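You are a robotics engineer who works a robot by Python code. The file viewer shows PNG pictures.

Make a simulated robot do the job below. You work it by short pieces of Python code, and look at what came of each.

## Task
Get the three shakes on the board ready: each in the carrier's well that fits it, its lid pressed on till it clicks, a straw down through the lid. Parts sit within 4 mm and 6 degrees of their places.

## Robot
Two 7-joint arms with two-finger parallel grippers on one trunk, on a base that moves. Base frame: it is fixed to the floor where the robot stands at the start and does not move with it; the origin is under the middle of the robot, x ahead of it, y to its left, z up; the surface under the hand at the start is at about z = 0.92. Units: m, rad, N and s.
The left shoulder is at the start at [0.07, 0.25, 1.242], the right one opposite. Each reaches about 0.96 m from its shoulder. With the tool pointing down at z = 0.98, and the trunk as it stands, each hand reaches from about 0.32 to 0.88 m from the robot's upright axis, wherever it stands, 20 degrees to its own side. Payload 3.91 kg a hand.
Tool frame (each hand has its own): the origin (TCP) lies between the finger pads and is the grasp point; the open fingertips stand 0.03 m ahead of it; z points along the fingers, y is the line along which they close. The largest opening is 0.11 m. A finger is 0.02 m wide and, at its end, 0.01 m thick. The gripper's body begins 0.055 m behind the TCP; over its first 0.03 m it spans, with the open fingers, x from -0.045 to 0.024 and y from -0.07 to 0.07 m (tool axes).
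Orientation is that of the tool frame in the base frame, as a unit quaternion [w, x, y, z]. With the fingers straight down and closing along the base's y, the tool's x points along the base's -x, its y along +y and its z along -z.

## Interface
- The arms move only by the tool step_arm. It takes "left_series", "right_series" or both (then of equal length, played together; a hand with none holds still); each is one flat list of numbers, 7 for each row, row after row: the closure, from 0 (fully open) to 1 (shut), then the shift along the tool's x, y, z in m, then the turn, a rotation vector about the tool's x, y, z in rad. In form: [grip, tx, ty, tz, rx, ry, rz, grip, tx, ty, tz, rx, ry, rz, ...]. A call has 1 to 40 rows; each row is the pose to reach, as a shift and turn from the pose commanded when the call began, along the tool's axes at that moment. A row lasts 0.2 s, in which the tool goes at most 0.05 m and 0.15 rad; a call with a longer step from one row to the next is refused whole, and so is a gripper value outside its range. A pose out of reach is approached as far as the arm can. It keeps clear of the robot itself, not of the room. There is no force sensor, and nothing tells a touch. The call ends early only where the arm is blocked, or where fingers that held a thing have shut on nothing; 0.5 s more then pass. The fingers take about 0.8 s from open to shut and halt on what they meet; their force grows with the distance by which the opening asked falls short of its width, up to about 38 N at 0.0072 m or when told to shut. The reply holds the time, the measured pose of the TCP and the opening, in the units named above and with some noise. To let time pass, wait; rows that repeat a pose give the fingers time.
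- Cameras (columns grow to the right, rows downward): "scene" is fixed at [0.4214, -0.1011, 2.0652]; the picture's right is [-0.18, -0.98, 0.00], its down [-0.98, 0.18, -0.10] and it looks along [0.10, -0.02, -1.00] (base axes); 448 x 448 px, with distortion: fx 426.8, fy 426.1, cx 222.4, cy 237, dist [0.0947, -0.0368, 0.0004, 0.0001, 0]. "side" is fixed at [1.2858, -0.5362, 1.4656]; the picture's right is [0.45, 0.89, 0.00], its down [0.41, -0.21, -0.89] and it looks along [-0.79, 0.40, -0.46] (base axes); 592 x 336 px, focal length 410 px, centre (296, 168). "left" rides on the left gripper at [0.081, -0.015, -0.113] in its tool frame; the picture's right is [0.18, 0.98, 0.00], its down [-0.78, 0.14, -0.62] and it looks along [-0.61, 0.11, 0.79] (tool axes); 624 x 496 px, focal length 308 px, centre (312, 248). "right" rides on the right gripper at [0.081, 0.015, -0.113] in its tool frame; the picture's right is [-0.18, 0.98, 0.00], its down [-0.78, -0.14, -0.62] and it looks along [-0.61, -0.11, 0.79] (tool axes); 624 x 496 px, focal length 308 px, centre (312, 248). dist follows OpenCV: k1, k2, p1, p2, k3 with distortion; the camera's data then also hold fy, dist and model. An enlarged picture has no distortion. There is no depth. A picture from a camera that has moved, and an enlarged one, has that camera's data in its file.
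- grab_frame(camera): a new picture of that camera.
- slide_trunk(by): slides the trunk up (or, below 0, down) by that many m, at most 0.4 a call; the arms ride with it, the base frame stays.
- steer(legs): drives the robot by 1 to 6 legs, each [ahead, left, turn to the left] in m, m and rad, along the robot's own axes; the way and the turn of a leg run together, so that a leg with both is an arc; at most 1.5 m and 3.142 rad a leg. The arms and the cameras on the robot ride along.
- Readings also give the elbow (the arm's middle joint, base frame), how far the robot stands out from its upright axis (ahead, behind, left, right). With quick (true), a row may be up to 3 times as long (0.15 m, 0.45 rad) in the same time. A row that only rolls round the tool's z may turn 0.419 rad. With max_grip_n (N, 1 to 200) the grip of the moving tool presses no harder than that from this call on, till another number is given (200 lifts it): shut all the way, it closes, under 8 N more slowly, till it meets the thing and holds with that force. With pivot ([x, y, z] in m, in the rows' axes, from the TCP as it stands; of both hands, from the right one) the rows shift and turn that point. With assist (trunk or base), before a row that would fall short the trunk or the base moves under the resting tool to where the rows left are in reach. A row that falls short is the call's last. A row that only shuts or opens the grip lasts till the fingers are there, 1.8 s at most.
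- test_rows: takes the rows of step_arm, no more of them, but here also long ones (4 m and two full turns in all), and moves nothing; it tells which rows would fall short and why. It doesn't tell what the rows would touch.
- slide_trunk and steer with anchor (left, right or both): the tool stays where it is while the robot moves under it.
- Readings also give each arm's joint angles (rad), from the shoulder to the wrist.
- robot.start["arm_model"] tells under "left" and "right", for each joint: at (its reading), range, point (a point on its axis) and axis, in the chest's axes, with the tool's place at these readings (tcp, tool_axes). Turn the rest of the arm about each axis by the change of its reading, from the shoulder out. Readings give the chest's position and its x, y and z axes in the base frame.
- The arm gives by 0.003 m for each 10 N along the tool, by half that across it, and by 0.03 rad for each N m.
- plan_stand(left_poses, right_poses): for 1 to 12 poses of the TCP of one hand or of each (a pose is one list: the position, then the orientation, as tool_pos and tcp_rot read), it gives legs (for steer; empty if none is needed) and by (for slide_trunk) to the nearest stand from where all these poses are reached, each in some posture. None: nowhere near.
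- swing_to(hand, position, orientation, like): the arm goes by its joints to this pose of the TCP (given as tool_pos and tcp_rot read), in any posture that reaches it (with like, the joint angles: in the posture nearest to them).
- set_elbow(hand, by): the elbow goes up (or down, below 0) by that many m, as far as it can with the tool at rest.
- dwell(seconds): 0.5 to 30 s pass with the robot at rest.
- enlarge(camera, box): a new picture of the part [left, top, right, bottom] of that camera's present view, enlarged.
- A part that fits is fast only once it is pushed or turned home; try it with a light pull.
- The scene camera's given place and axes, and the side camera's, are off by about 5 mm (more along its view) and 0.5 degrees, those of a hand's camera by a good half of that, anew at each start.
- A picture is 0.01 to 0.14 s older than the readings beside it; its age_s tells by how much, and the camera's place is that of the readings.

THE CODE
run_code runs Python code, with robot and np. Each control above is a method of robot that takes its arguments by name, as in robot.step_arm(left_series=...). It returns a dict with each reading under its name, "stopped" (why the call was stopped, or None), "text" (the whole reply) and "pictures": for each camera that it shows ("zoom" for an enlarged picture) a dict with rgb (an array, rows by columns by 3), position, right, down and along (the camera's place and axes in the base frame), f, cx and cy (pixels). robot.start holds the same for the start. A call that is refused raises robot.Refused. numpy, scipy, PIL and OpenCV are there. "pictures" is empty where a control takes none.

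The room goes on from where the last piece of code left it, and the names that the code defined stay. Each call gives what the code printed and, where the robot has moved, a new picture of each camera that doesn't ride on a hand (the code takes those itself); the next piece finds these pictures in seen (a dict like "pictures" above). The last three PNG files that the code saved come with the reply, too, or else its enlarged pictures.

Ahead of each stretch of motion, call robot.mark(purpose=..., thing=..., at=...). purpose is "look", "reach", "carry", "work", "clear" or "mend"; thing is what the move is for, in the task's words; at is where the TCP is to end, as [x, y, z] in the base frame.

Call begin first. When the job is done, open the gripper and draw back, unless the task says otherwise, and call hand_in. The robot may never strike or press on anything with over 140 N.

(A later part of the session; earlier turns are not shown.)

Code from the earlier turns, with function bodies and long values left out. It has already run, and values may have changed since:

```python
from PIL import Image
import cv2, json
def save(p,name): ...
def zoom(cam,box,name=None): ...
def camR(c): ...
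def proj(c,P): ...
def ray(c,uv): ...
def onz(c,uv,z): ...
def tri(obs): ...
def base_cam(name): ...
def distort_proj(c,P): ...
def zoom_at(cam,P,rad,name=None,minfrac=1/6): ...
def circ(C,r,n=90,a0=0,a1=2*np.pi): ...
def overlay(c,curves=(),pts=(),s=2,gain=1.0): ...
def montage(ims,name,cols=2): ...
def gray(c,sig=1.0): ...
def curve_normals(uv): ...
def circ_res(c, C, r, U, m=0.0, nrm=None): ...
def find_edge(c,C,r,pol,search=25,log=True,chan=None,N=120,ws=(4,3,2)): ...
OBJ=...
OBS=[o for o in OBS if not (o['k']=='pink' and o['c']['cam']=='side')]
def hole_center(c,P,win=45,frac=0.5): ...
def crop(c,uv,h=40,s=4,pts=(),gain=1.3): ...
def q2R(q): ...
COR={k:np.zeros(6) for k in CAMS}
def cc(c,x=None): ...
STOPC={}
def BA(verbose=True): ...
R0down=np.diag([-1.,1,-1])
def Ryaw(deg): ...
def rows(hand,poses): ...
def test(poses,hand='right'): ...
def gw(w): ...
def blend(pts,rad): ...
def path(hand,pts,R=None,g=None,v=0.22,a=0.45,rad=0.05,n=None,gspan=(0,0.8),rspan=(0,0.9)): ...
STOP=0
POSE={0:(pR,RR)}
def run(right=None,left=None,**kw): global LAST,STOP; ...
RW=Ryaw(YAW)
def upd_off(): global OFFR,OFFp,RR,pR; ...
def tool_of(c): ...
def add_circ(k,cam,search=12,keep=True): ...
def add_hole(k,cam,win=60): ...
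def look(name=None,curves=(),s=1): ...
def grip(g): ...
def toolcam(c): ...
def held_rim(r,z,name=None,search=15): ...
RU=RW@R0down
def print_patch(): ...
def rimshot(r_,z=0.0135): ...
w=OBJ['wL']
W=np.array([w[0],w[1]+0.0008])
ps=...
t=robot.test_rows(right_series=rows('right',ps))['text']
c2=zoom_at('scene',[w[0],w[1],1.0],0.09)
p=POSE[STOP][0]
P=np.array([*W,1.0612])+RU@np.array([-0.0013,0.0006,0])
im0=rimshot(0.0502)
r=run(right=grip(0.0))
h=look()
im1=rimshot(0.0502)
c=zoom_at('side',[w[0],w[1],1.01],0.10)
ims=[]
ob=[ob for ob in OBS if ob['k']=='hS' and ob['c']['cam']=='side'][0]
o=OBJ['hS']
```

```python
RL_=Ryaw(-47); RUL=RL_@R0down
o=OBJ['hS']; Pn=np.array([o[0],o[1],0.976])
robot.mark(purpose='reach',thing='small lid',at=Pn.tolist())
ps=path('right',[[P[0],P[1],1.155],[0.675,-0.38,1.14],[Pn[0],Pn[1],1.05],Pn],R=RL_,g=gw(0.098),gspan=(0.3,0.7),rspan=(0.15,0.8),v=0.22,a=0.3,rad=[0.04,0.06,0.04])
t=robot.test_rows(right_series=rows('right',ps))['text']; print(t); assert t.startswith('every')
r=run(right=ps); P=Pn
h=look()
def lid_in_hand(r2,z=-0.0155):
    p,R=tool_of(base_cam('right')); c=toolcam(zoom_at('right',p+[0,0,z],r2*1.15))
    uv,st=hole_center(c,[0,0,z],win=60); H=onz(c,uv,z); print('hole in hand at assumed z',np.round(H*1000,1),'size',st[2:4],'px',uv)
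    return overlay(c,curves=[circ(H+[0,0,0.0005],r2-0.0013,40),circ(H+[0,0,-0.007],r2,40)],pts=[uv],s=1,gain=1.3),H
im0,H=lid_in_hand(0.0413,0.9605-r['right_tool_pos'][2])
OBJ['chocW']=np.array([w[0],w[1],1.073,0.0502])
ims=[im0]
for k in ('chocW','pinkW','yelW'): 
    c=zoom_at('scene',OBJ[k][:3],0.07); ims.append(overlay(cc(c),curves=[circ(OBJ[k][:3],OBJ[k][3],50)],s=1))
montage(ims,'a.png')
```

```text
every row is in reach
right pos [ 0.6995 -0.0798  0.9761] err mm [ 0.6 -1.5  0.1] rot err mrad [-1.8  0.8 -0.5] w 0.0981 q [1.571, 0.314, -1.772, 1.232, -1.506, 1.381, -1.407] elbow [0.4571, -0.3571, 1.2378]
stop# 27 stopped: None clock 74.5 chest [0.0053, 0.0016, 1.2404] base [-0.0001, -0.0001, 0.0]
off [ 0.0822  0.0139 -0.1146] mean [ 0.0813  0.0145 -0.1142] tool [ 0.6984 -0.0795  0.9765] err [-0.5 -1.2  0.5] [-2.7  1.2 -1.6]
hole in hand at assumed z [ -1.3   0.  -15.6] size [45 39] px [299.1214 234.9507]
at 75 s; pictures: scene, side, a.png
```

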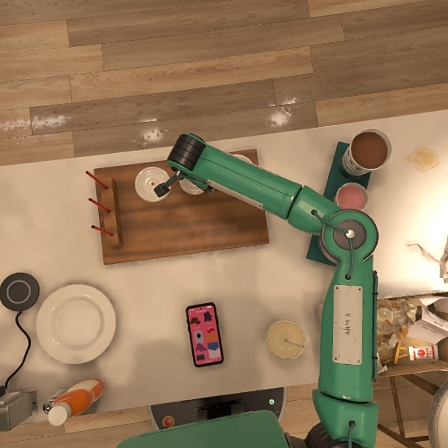

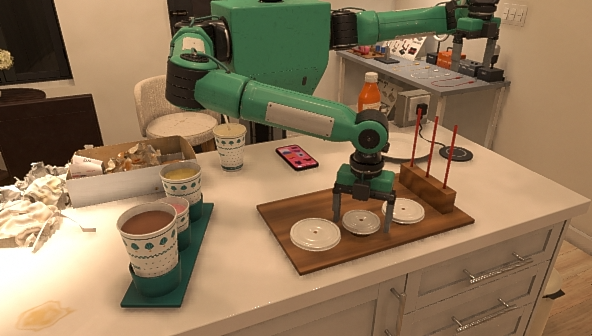

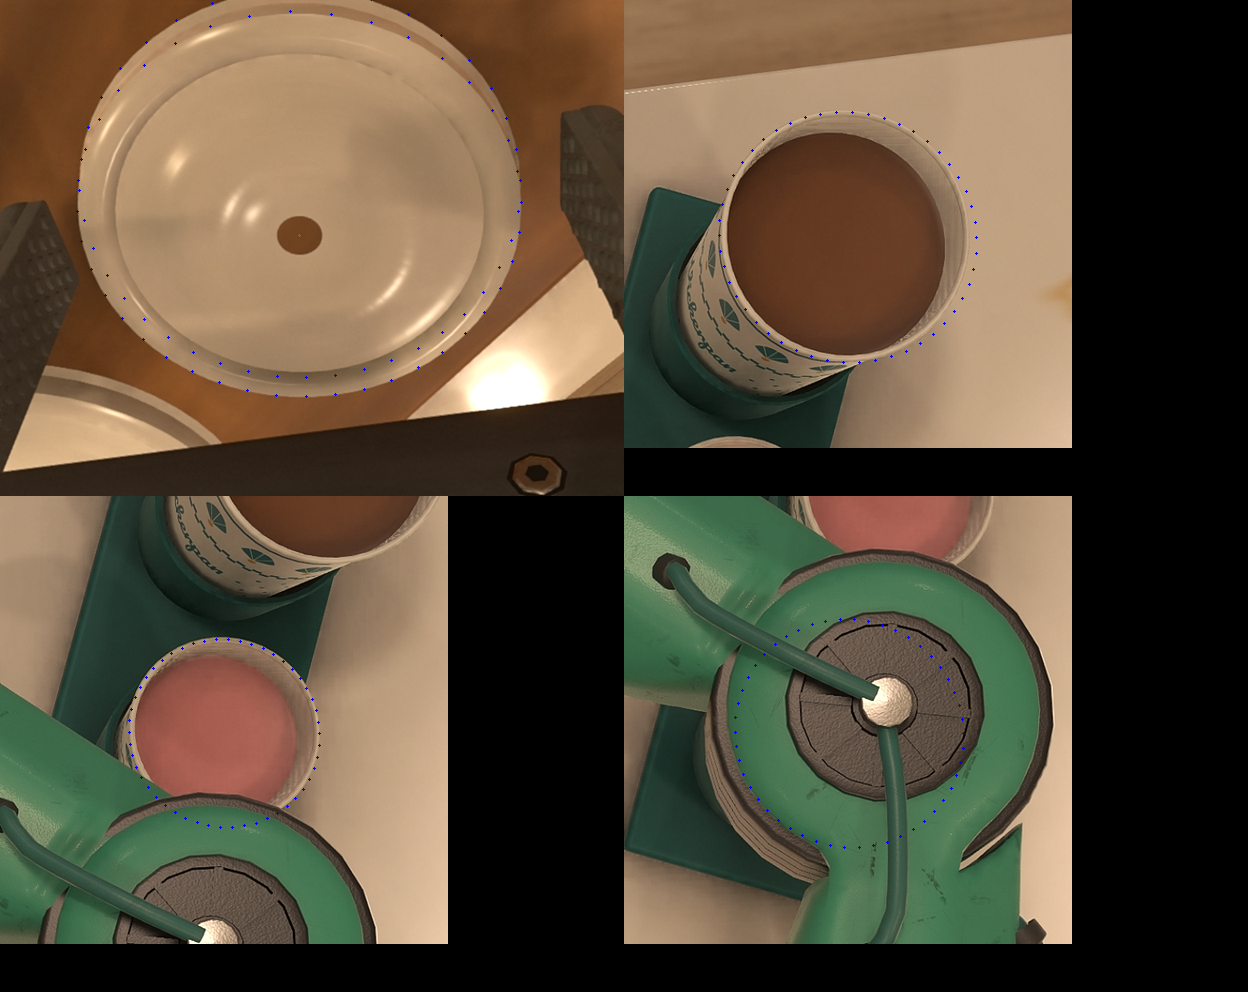

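```python
P=P+RUL@np.array([-0.0012,0,0])
r=run(right=[(gw(0.091),P,RL_),(gw(0.085),P,RL_),(1.0,P,RL_)],max_grip_n=16)
h=look()
im0,H=lid_in_hand(0.0413,0.9605-r['right_tool_pos'][2])
c=zoom_at('side',P-[0,0,0.01],0.06)
montage([im0,overlay(c,s=1,gain=1.4)],'a.png')
```

```text
right pos [ 0.6987 -0.0777  0.9781] err mm [ 0.6 -0.2  2.1] rot err mrad [ 0.2 -4.5 -0.5] w 0.0815 q [1.571, 0.314, -1.772, 1.239, -1.508, 1.377, -1.403] elbow [0.4558, -0.3551, 1.2386]
stop# 28 stopped: None clock 75.8 chest [0.0052, 0.0016, 1.2404] base [-0.0001, -0.0001, 0.0]
off [ 0.0823  0.0139 -0.1139] mean [ 0.0813  0.0145 -0.1142] tool [ 0.6976 -0.0774  0.9777] err [-0.5  0.   1.7] [-1.  -2.3  1.1]
hole in hand at assumed z [  1.2   0.  -17.6] size [45 39] px [301.9862 245.8916]
at 76 s; pictures: scene, side, a.png
```

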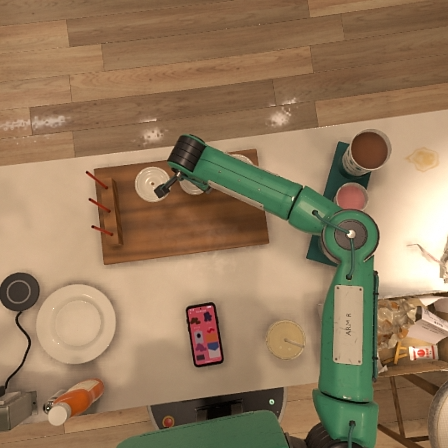

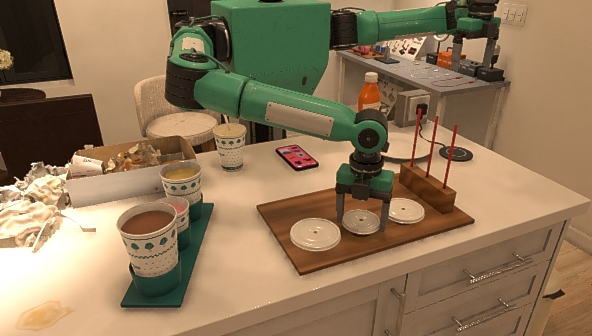

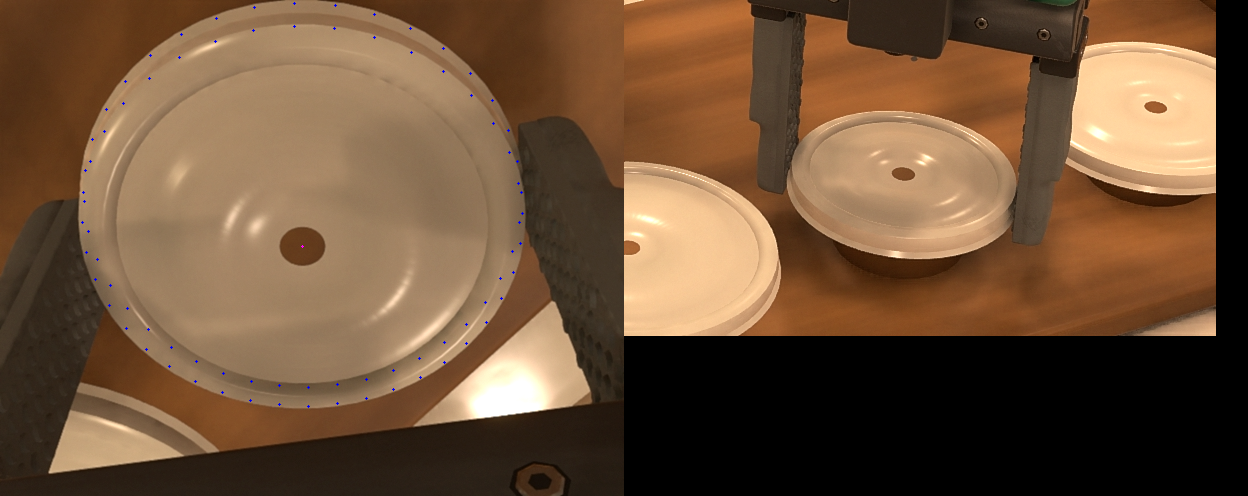

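```python
C=np.array([0.5649,-0.4515,1.0235])
robot.mark(purpose='carry',thing='small lid',at=[C[0],C[1],1.042])
Pn=np.array([C[0],C[1],1.070])
ps=path('right',[[P[0],P[1],1.04],[C[0],C[1],1.11],Pn],v=0.2,a=0.3,rad=[0.04,0.03])
r=run(right=ps); P=Pn
h=look()
im0,H=lid_in_hand(0.0413,-0.016)
p,R=tool_of(h)
cH=zoom('right',[190,70,430,260]); cH['cam']='right'
c=zoom_at('side',C+[0,0,0.02],0.06); c2=zoom_at('scene',C,0.07)
montage([im0,overlay(toolcam(cH),curves=[circ([H[0],H[1],C[2]-p[2]],0.0392,50)],s=1,gain=1.3)]+[overlay(cc(c),curves=[circ(C,.0392,40),circ([C[0],C[1],p[2]-0.023],.0413,40)],s=1,gain=1.3) for c in (c,c2)],'a.png')
```

```text
right pos [ 0.5638 -0.4507  1.0697] err mm [-1.1  0.8 -0.3] rot err mrad [ 1.8 -0.8 -0.5] w 0.0813 q [1.773, 1.204, -1.775, 1.731, -1.504, 1.541, -1.801] elbow [0.2284, -0.6183, 1.274]
stop# 29 stopped: None clock 80.1 chest [0.0032, 0.0003, 1.2407] base [-0.0001, -0.0001, 0.0]
off [ 0.0797  0.0148 -0.1145] mean [ 0.0813  0.0145 -0.1142] tool [ 0.565  -0.4517  1.07  ] err [ 0.1 -0.2 -0. ] [-1.3 -0.3 -0. ]
hole in hand at assumed z [  0.2   0.3 -16. ] size [46 38] px [302.4634 242.9694]
at 80 s; pictures: scene, side, a.png
```

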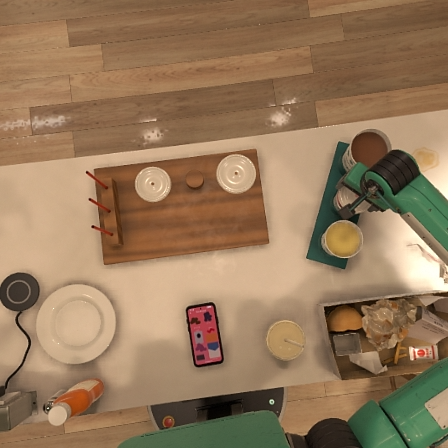

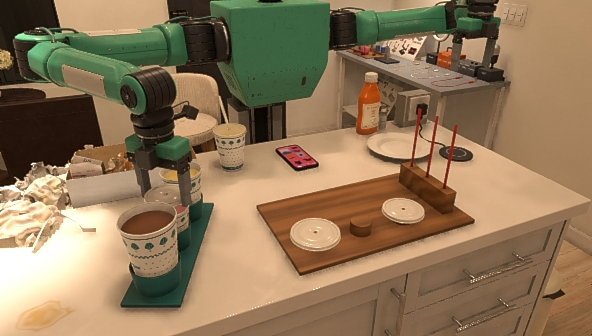

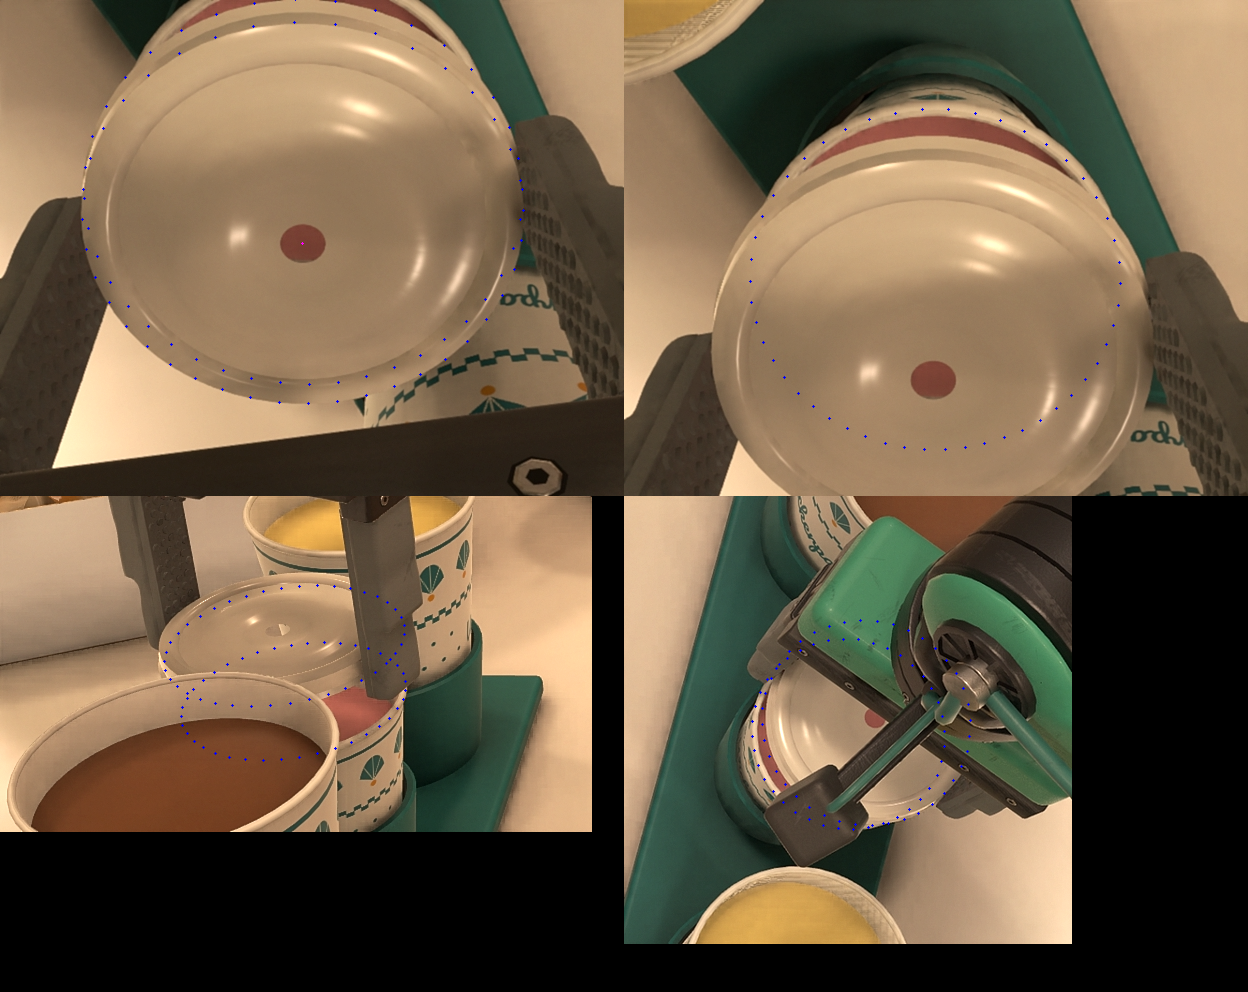

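```python
def shots(C,r2,z=-0.016):
    h=look(); im0,H=lid_in_hand(r2,z)
    cH=zoom('right',[180,70,440,276]); cH['cam']='right'
    c=zoom_at('side',C,0.05); c2=zoom_at('scene',C,0.07)
    ims=[overlay(cH,s=1,gain=1.3)]+[overlay(cc(c),curves=[circ(C+[0,0,-0.005],r2,40),[C+[0,0,0.002]]],s=1,gain=1.3) for c in (c,c2)]
    return ims,H,c,c2
P=np.array([P[0],P[1],1.0435])+RUL@np.array([-0.0003,0,0])
r=run(right=path('right',[P],v=0.035,a=0.08))
ims,H,c,c2=shots(C,0.0413)
montage(ims,'a.png')
```

```text
right pos [ 0.5643 -0.45    1.0437] err mm [-0.4  1.3  0.2] rot err mrad [ 1.  -2.6  1.3] w 0.0813 q [1.728, 1.203, -1.785, 1.73, -1.529, 1.492, -1.801] elbow [0.23, -0.6144, 1.2618]
stop# 30 stopped: None clock 81.8 chest [0.003, 0.0006, 1.2407] base [-0.0001, -0.0001, 0.0]
off [ 0.0804  0.0147 -0.1136] mean [ 0.0812  0.0146 -0.1142] tool [ 0.565  -0.4505  1.0431] err [ 0.3  0.8 -0.4] [ 0.9 -1.8 -1.9]
hole in hand at assumed z [  0.4   0.3 -16. ] size [45 37] px [302.5635 243.4512]
at 82 s; pictures: scene, side, a.png
```

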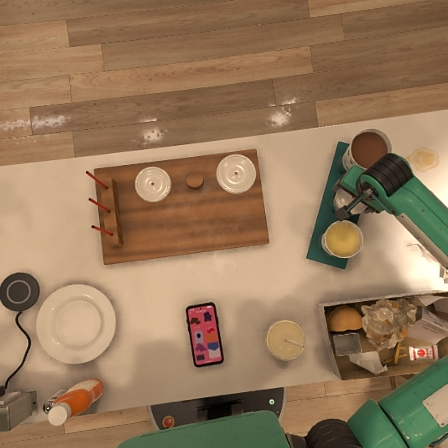

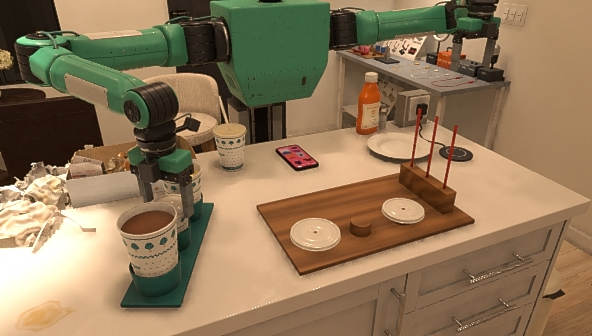

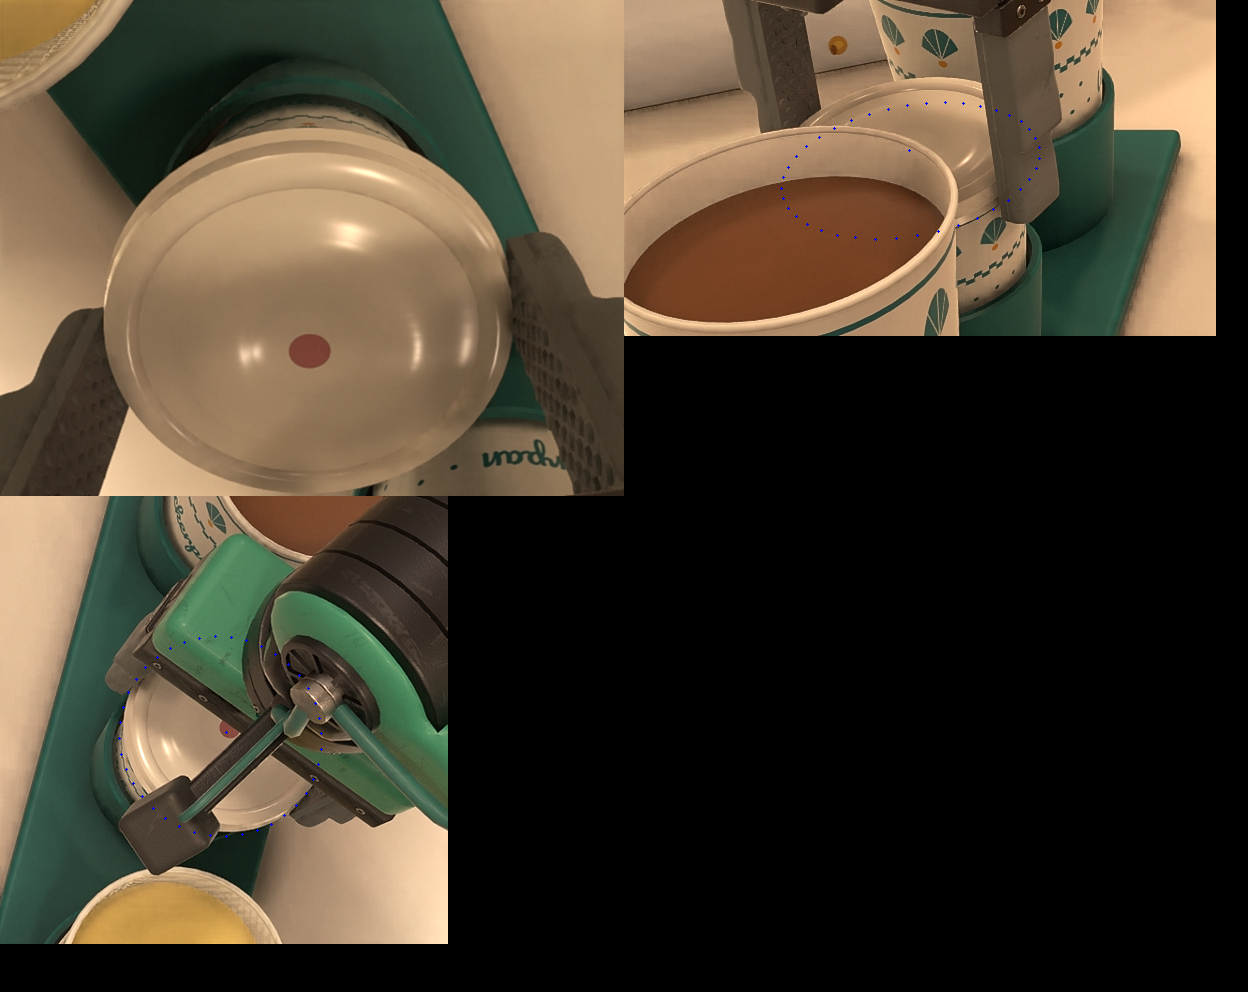

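```python
prev=ims
Pp=np.array([P[0],P[1],1.034])
robot.mark(purpose='work',thing='small lid',at=Pp.tolist())
r=run(right=path('right',[Pp],v=0.012,a=0.05),max_grip_n=25)
ims,H,c,c2=shots(C,0.0413)
montage(ims+[prev[1]],'a.png')
```

```text
right pos [ 0.5643 -0.449   1.0416] err mm [-0.4  2.3  7.6] rot err mrad [-2.4 -5.5 -3.1] w 0.081 q [1.724, 1.199, -1.796, 1.726, -1.532, 1.475, -1.801] elbow [0.2293, -0.6139, 1.2596]
stop# 31 stopped: None clock 83.0 chest [0.0022, 0.0022, 1.2438] base [-0.0002, -0.0001, 0.0]
off [ 0.0811  0.0145 -0.1129] mean [ 0.0812  0.0146 -0.1141] tool [ 0.5644 -0.4491  1.0404] err [-0.3  2.2  6.4] [-2.1 -6.7 -0.7]
hole in hand at assumed z [  0.4   0.3 -16. ] size [45 38] px [303.8332 243.5744]
at 83 s; pictures: scene, side, a.png
```

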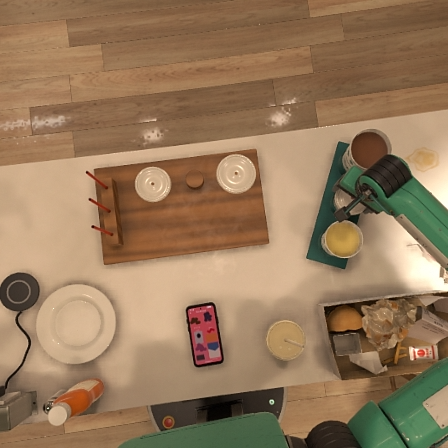

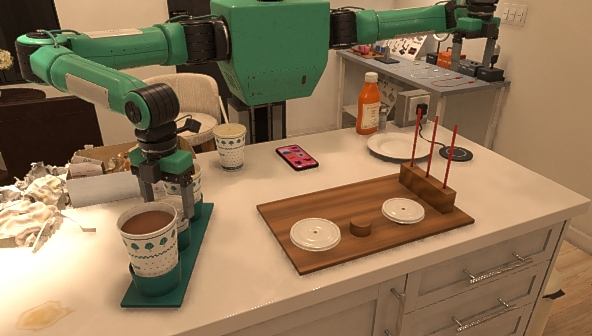

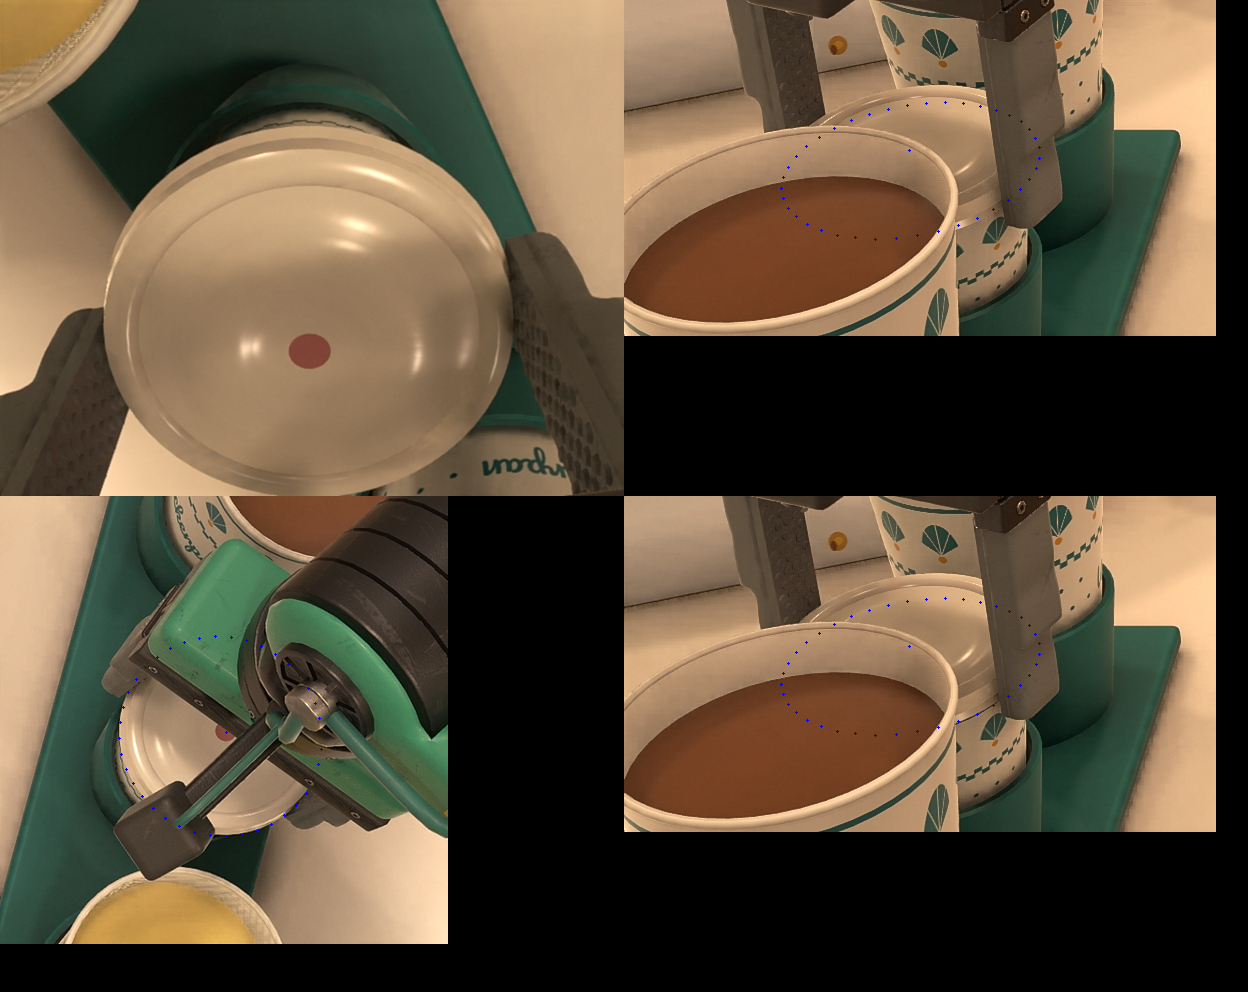

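```python
prev=ims
Pu=np.array([P[0],P[1],1.046])
robot.mark(purpose='work',thing='small lid',at=Pu.tolist())
r=run(right=path('right',[Pu],v=0.02,a=0.06))
ims,H,c,c2=shots(C,0.0413)
big=lambda im:cv2.resize(im[60:336,200:480],None,fx=2,fy=2,interpolation=cv2.INTER_CUBIC)
montage([prev[0],ims[0],big(prev[1]),big(ims[1])],'a.png')
```

```text
right pos [ 0.5656 -0.4502  1.0447] err mm [ 0.9  1.1 -1.3] rot err mrad [-1.8  0.8 -0.5] w 0.0809 q [1.73, 1.201, -1.789, 1.731, -1.529, 1.491, -1.799] elbow [0.2295, -0.6184, 1.2646]
stop# 32 stopped: None clock 84.3 chest [0.004, -0.0005, 1.2439] base [0.0, -0.0001, 0.0]
off [ 0.0802  0.0151 -0.1135] mean [ 0.0812  0.0146 -0.1141] tool [ 0.5666 -0.4506  1.0441] err [ 1.9  0.7 -1.9] [ 0.5 -0.8 -0.8]
hole in hand at assumed z [  0.4   0.4 -16. ] size [45 38] px [303.896  243.6478]
at 84 s; pictures: scene, side, a.png
```

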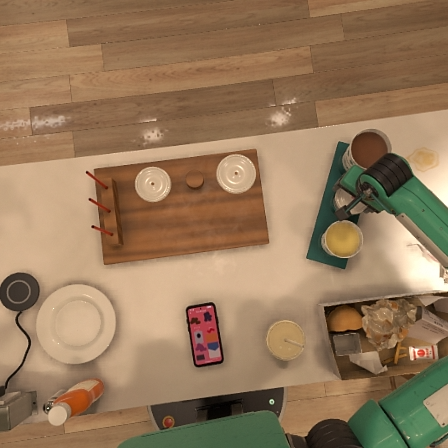

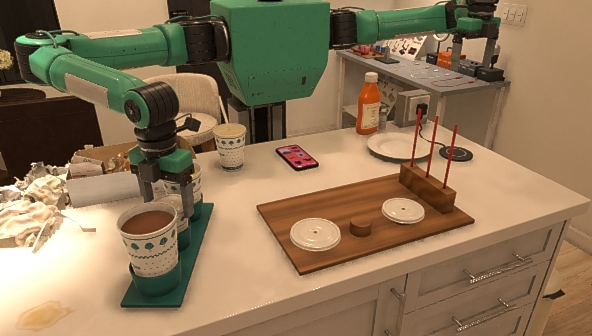

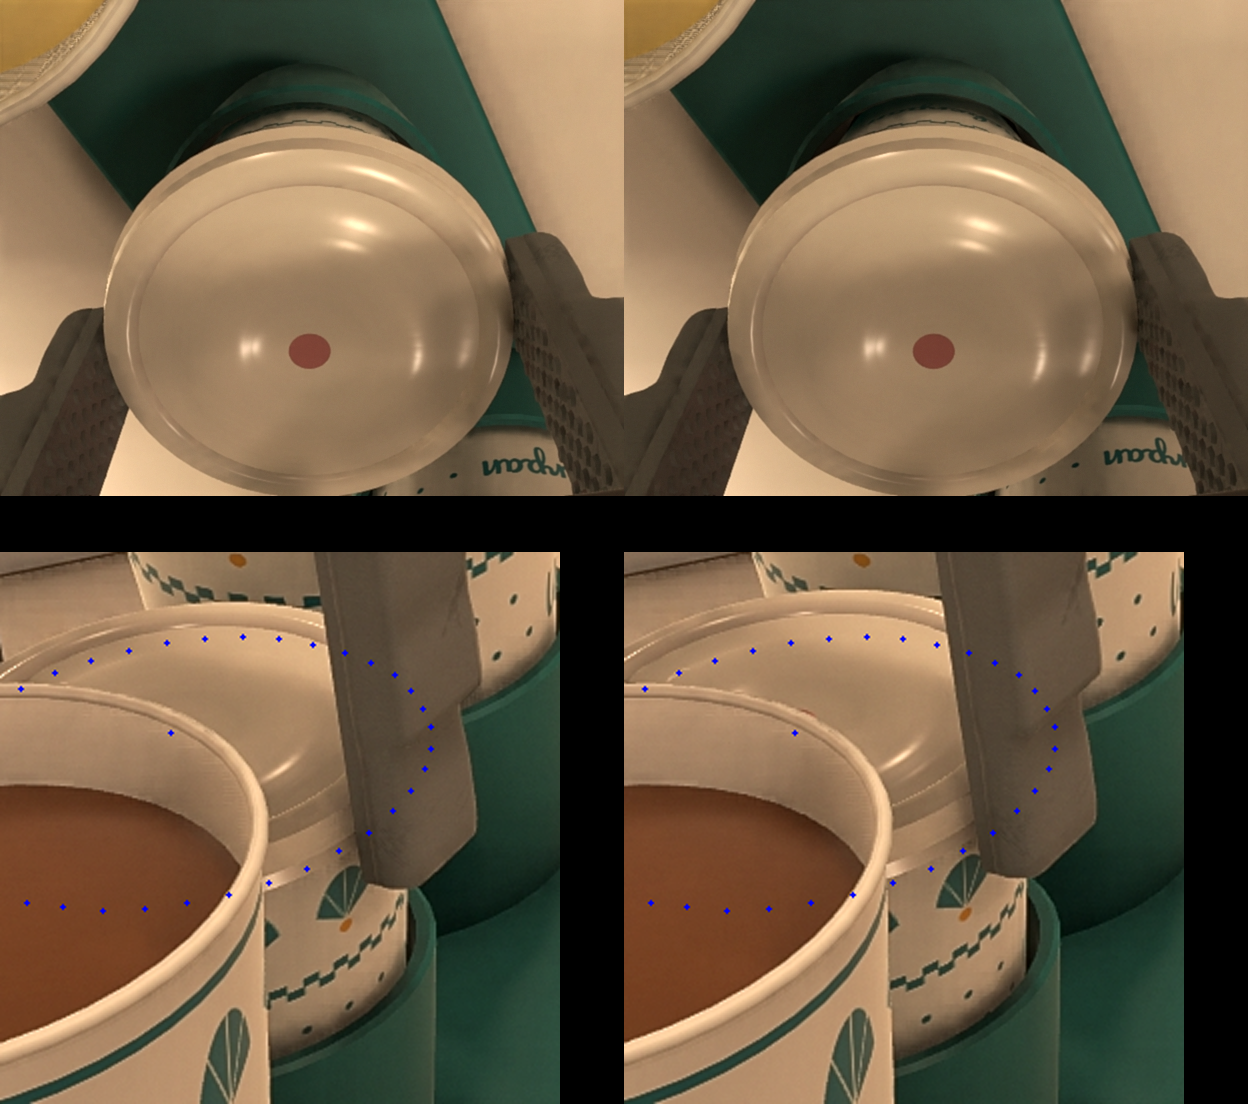

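```python
P=np.array([P[0]-0.0005,P[1]-0.0003,1.042])
robot.mark(purpose='clear',thing='small lid',at=P.tolist())
ps=path('right',[P],v=0.02,a=0.08)+[(0.0,P,RL_)]
r=run(right=ps)
o=OBJ['hM']; Pn=np.array([o[0],o[1],0.976])
robot.mark(purpose='reach',thing='medium lid',at=Pn.tolist())
ps=path('right',[[P[0],P[1],1.12],[Pn[0],Pn[1],1.05],Pn],R=RW,g=0.0,rspan=(0.2,0.75),v=0.22,a=0.3,rad=[0.04,0.04])
t=robot.test_rows(right_series=rows('right',ps))['text']; print(t); assert t.startswith('every')
r=run(right=ps); P=Pn
h=look()
im0,H=lid_in_hand(0.047,0.9605-r['right_tool_pos'][2])
ims=[im0]
for k in ('chocW','pinkW','yelW'): 
    c=zoom_at('scene',OBJ[k][:3],0.07); ims.append(overlay(cc(c),curves=[circ(OBJ[k][:3],OBJ[k][3],50),[OBJ[k][:3]]],s=1))
montage(ims,'a.png')
```

```text
right pos [ 0.5645 -0.4509  1.0402] err mm [ 0.3  0.7 -1.8] rot err mrad [ 2.6  1.  -0.5] w 0.11 q [1.723, 1.203, -1.791, 1.728, -1.529, 1.482, -1.805] elbow [0.2326, -0.6165, 1.2625]
stop# 33 stopped: None clock 85.4 chest [0.004, -0.0006, 1.244] base [-0.0001, -0.0001, 0.0]
every row is in reach
right pos [0.7061 0.0312 0.9768] err mm [ 1.4 -0.6  0.8] rot err mrad [ 3.4 -2.9  2.6] w 0.11 q [1.546, 0.065, -1.747, 1.016, -1.501, 1.396, -1.733] elbow [0.4703, -0.254, 1.2303]
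stop# 34 stopped: None clock 90.0 chest [0.0055, 0.0016, 1.242] base [-0.0001, -0.0001, 0.0]
off [ 0.0811  0.0146 -0.1138] mean [ 0.0812  0.0146 -0.1141] tool [0.7062 0.0312 0.9765] err [ 1.6 -0.6  0.5] [ 3.4 -4.9  2.6]
hole in hand at assumed z [ -1.3   0.3 -16.3] size [39 34] px [301.983  236.5594]
at 90 s; pictures: scene, side, a.png
```

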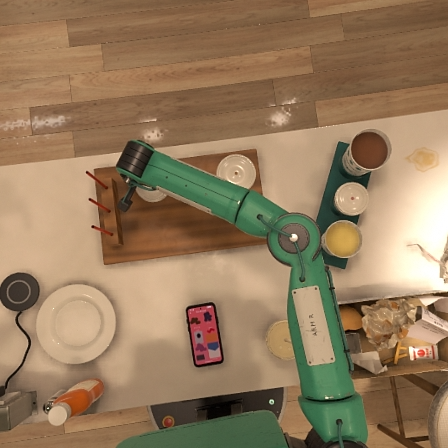

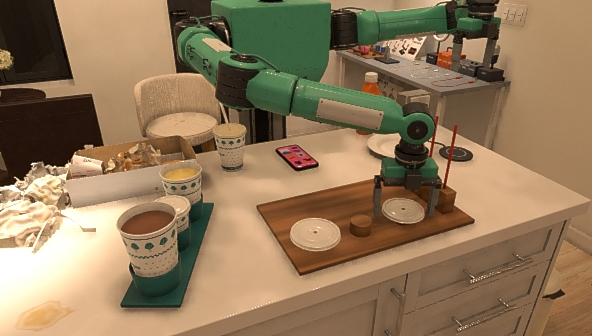

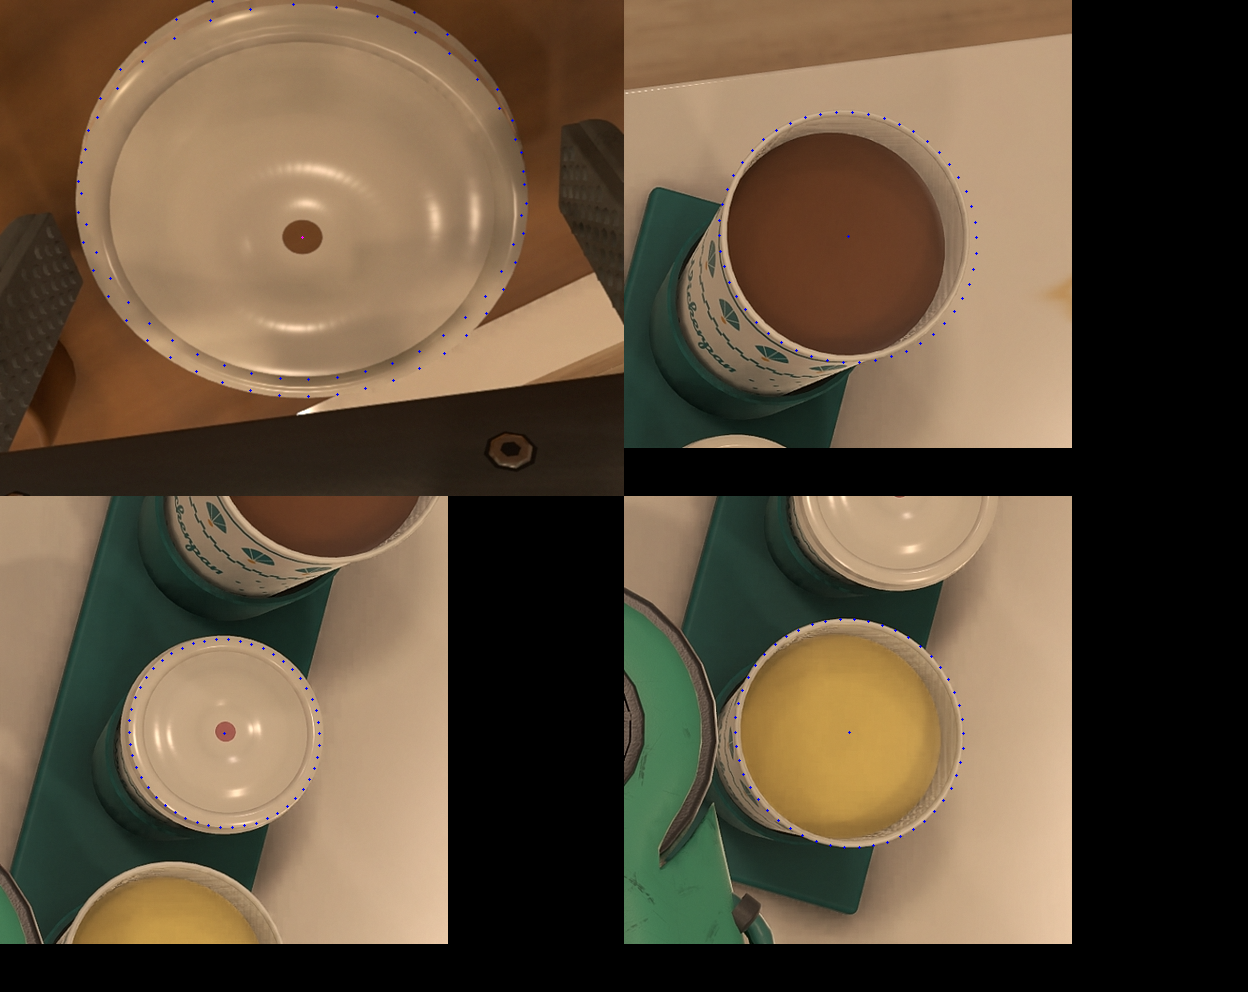

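```python
add_circ('yelW','scene')
P=P+RU@np.array([-0.0012,0,0])
r=run(right=[(gw(0.102),P,RW),(gw(0.096),P,RW),(1.0,P,RW)],max_grip_n=16)
assert 0.091<r['right_gripper_width']<0.095
C=np.array([0.4689,-0.4037,1.0478])
robot.mark(purpose='carry',thing='medium lid',at=[C[0],C[1],1.066])
Pn=np.array([C[0],C[1],1.094])
ps=path('right',[[P[0],P[1],1.04],[C[0],C[1],1.125],Pn],v=0.2,a=0.3,rad=[0.04,0.03])
r=run(right=ps); P=Pn
def hover(C,r1,r2):
    h=look()
    im0,H=lid_in_hand(r2,-0.016)
    p=POSE[STOP][0]
    cH=zoom('right',[180,60,440,266]); cH['cam']='right'
    c=zoom_at('side',C+[0,0,0.02],0.06); c2=zoom_at('scene',C,0.07)
    montage([im0,overlay(toolcam(cH),curves=[circ([H[0],H[1],C[2]-p[2]],r1,50)],s=1,gain=1.3)]+[overlay(cc(c),curves=[circ(C,r1,40),circ([C[0],C[1],p[2]-0.023],r2,40),[[C[0],C[1],p[2]-0.016]]],s=1,gain=1.3) for c in (c,c2)],'a.png')
    Image.fromarray(overlay(toolcam(cH),curves=[circ([H[0],H[1],C[2]-p[2]],r1,80)],s=2,gain=1.3)[100:600]).save('b.png')
hover(C,0.045,0.0471)
```

```text
yelW scene 109 [ 0.469  -0.4033  0.0451]
right pos [0.7044 0.0327 0.9769] err mm [0.8 0.3 0.9] rot err mrad [0.  0.  0.2] w 0.0954 q [1.546, 0.059, -1.749, 1.009, -1.499, 1.401, -1.735] elbow [0.4692, -0.2541, 1.2289]
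stop# 35 stopped: None clock 91.3 chest [0.0055, 0.0017, 1.2421] base [-0.0001, -0.0001, 0.0]
Traceback (most recent call last):
  File "code48", line 5, in <module>
    assert 0.091<r['right_gripper_width']<0.095
           ^^^^^^^^^^^^^^^^^^^^^^^^^^^^^^^^^^^^
AssertionError
at 91 s; pictures: scene, side, 383_zoom.png
```

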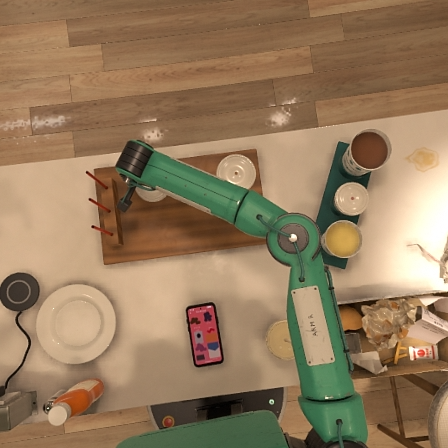

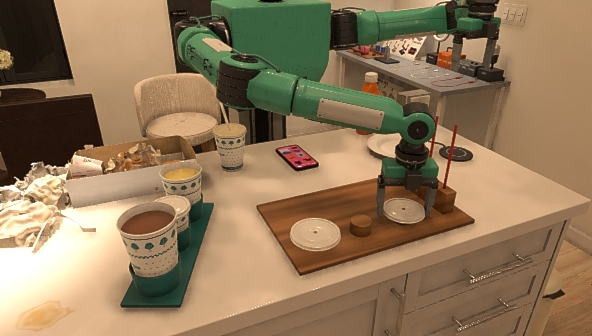

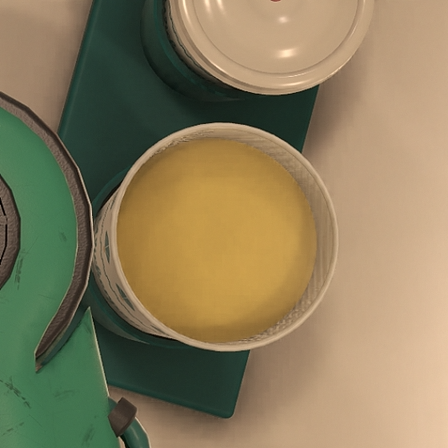

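```python
h=look()
im0,H=lid_in_hand(0.0471,-0.016)
c=zoom_at('side',P-[0,0,0.01],0.06)
montage([im0,overlay(c,s=1,gain=1.4)],'a.png')
Image.fromarray(overlay(c,s=3,gain=1.4)[200:900,300:1500]).save('b.png')
```

```text
off [ 0.0796  0.0147 -0.1137] mean [ 0.0811  0.0146 -0.1141] tool [0.7058 0.0321 0.9765] err [ 2.2 -0.2  0.5] [-0.  -1.5  0.6]
hole in hand at assumed z [ -0.3   0.3 -16. ] size [40 34] px [302.4379 241.2588]
at 91 s; pictures: a.png, b.png
```

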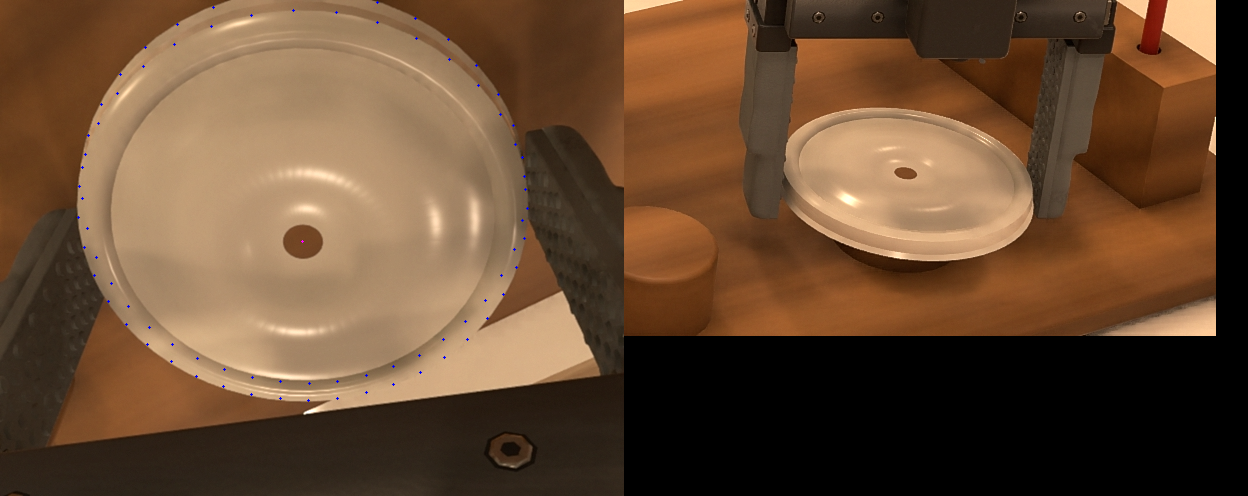

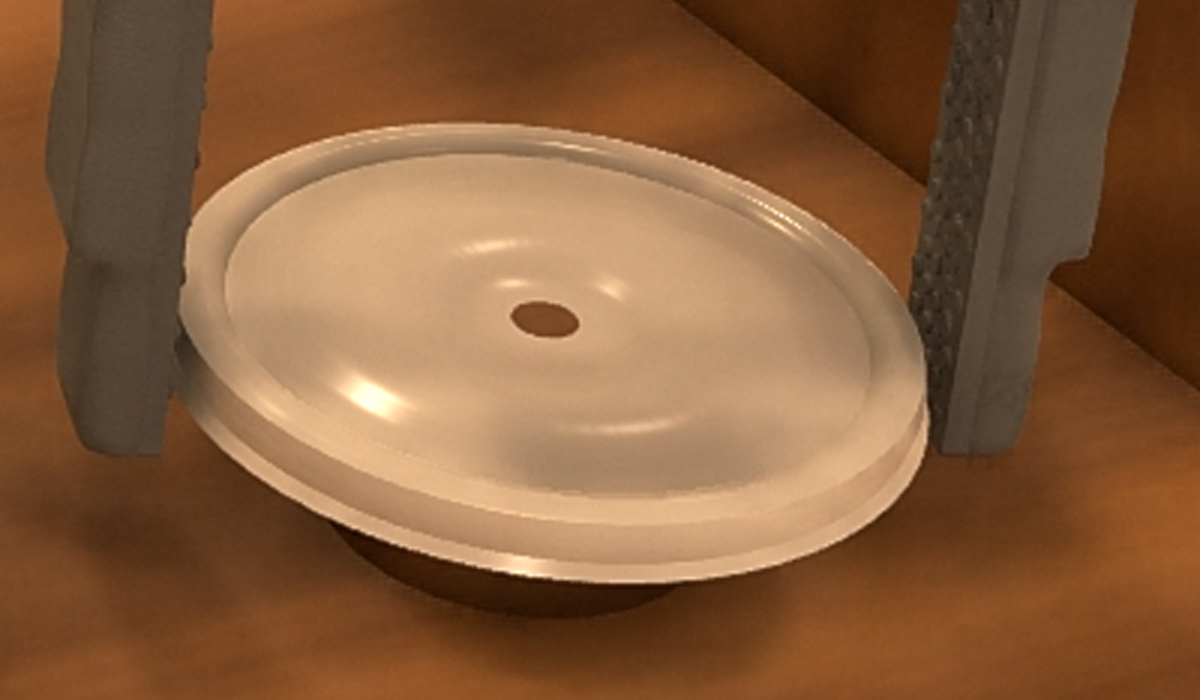

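```python
C=np.array([0.469,-0.4035,1.0478])
robot.mark(purpose='carry',thing='medium lid',at=[C[0],C[1],1.066])
Pn=np.array([C[0],C[1],1.094])
ps=grip(1.0)+path('right',[[P[0],P[1],1.04],[C[0],C[1],1.125],Pn],v=0.19,a=0.25,rad=[0.04,0.03])
r=run(right=ps,max_grip_n=20); P=Pn
def hover(C,r1,r2):
    h=look()
    im0,H=lid_in_hand(r2,-0.016)
    p=POSE[STOP][0]
    cH=zoom('right',[180,60,440,266]); cH['cam']='right'
    c=zoom_at('side',C+[0,0,0.02],0.06); c2=zoom_at('scene',C,0.07)
    montage([im0,overlay(toolcam(cH),curves=[circ([H[0],H[1],C[2]-p[2]],r1,50)],s=1,gain=1.3)]+[overlay(cc(c),curves=[circ(C,r1,40),circ([C[0],C[1],p[2]-0.023],r2,40),[[C[0],C[1],p[2]-0.016]]],s=1,gain=1.3) for c in (c,c2)],'a.png')
    Image.fromarray(overlay(toolcam(cH),curves=[circ([H[0],H[1],C[2]-p[2]],r1,80)],s=2,gain=1.3)[100:600]).save('b.png')
hover(C,0.045,0.0471)
```

```text
right pos [ 0.469  -0.4036  1.0942] err mm [ 0.  -0.1  0.2] rot err mrad [0.  0.  0.2] w 0.0953 q [1.845, 1.344, -1.754, 2.077, -1.478, 1.613, -1.951] elbow [0.1763, -0.6374, 1.2675]
stop# 36 stopped: None clock 96.3 chest [0.0029, -0.0014, 1.2407] base [-0.0001, -0.0001, 0.0]
off [ 0.0808  0.013  -0.1125] mean [ 0.0811  0.0145 -0.114 ] tool [ 0.4686 -0.405   1.0927] err [-0.4 -1.5 -1.3] [1.  0.5 3.2]
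hole in hand at assumed z [  8.5   5.2 -16. ] size [40 38] px [332.7631 272.0929]
at 96 s; pictures: scene, side, a.png, b.png
```

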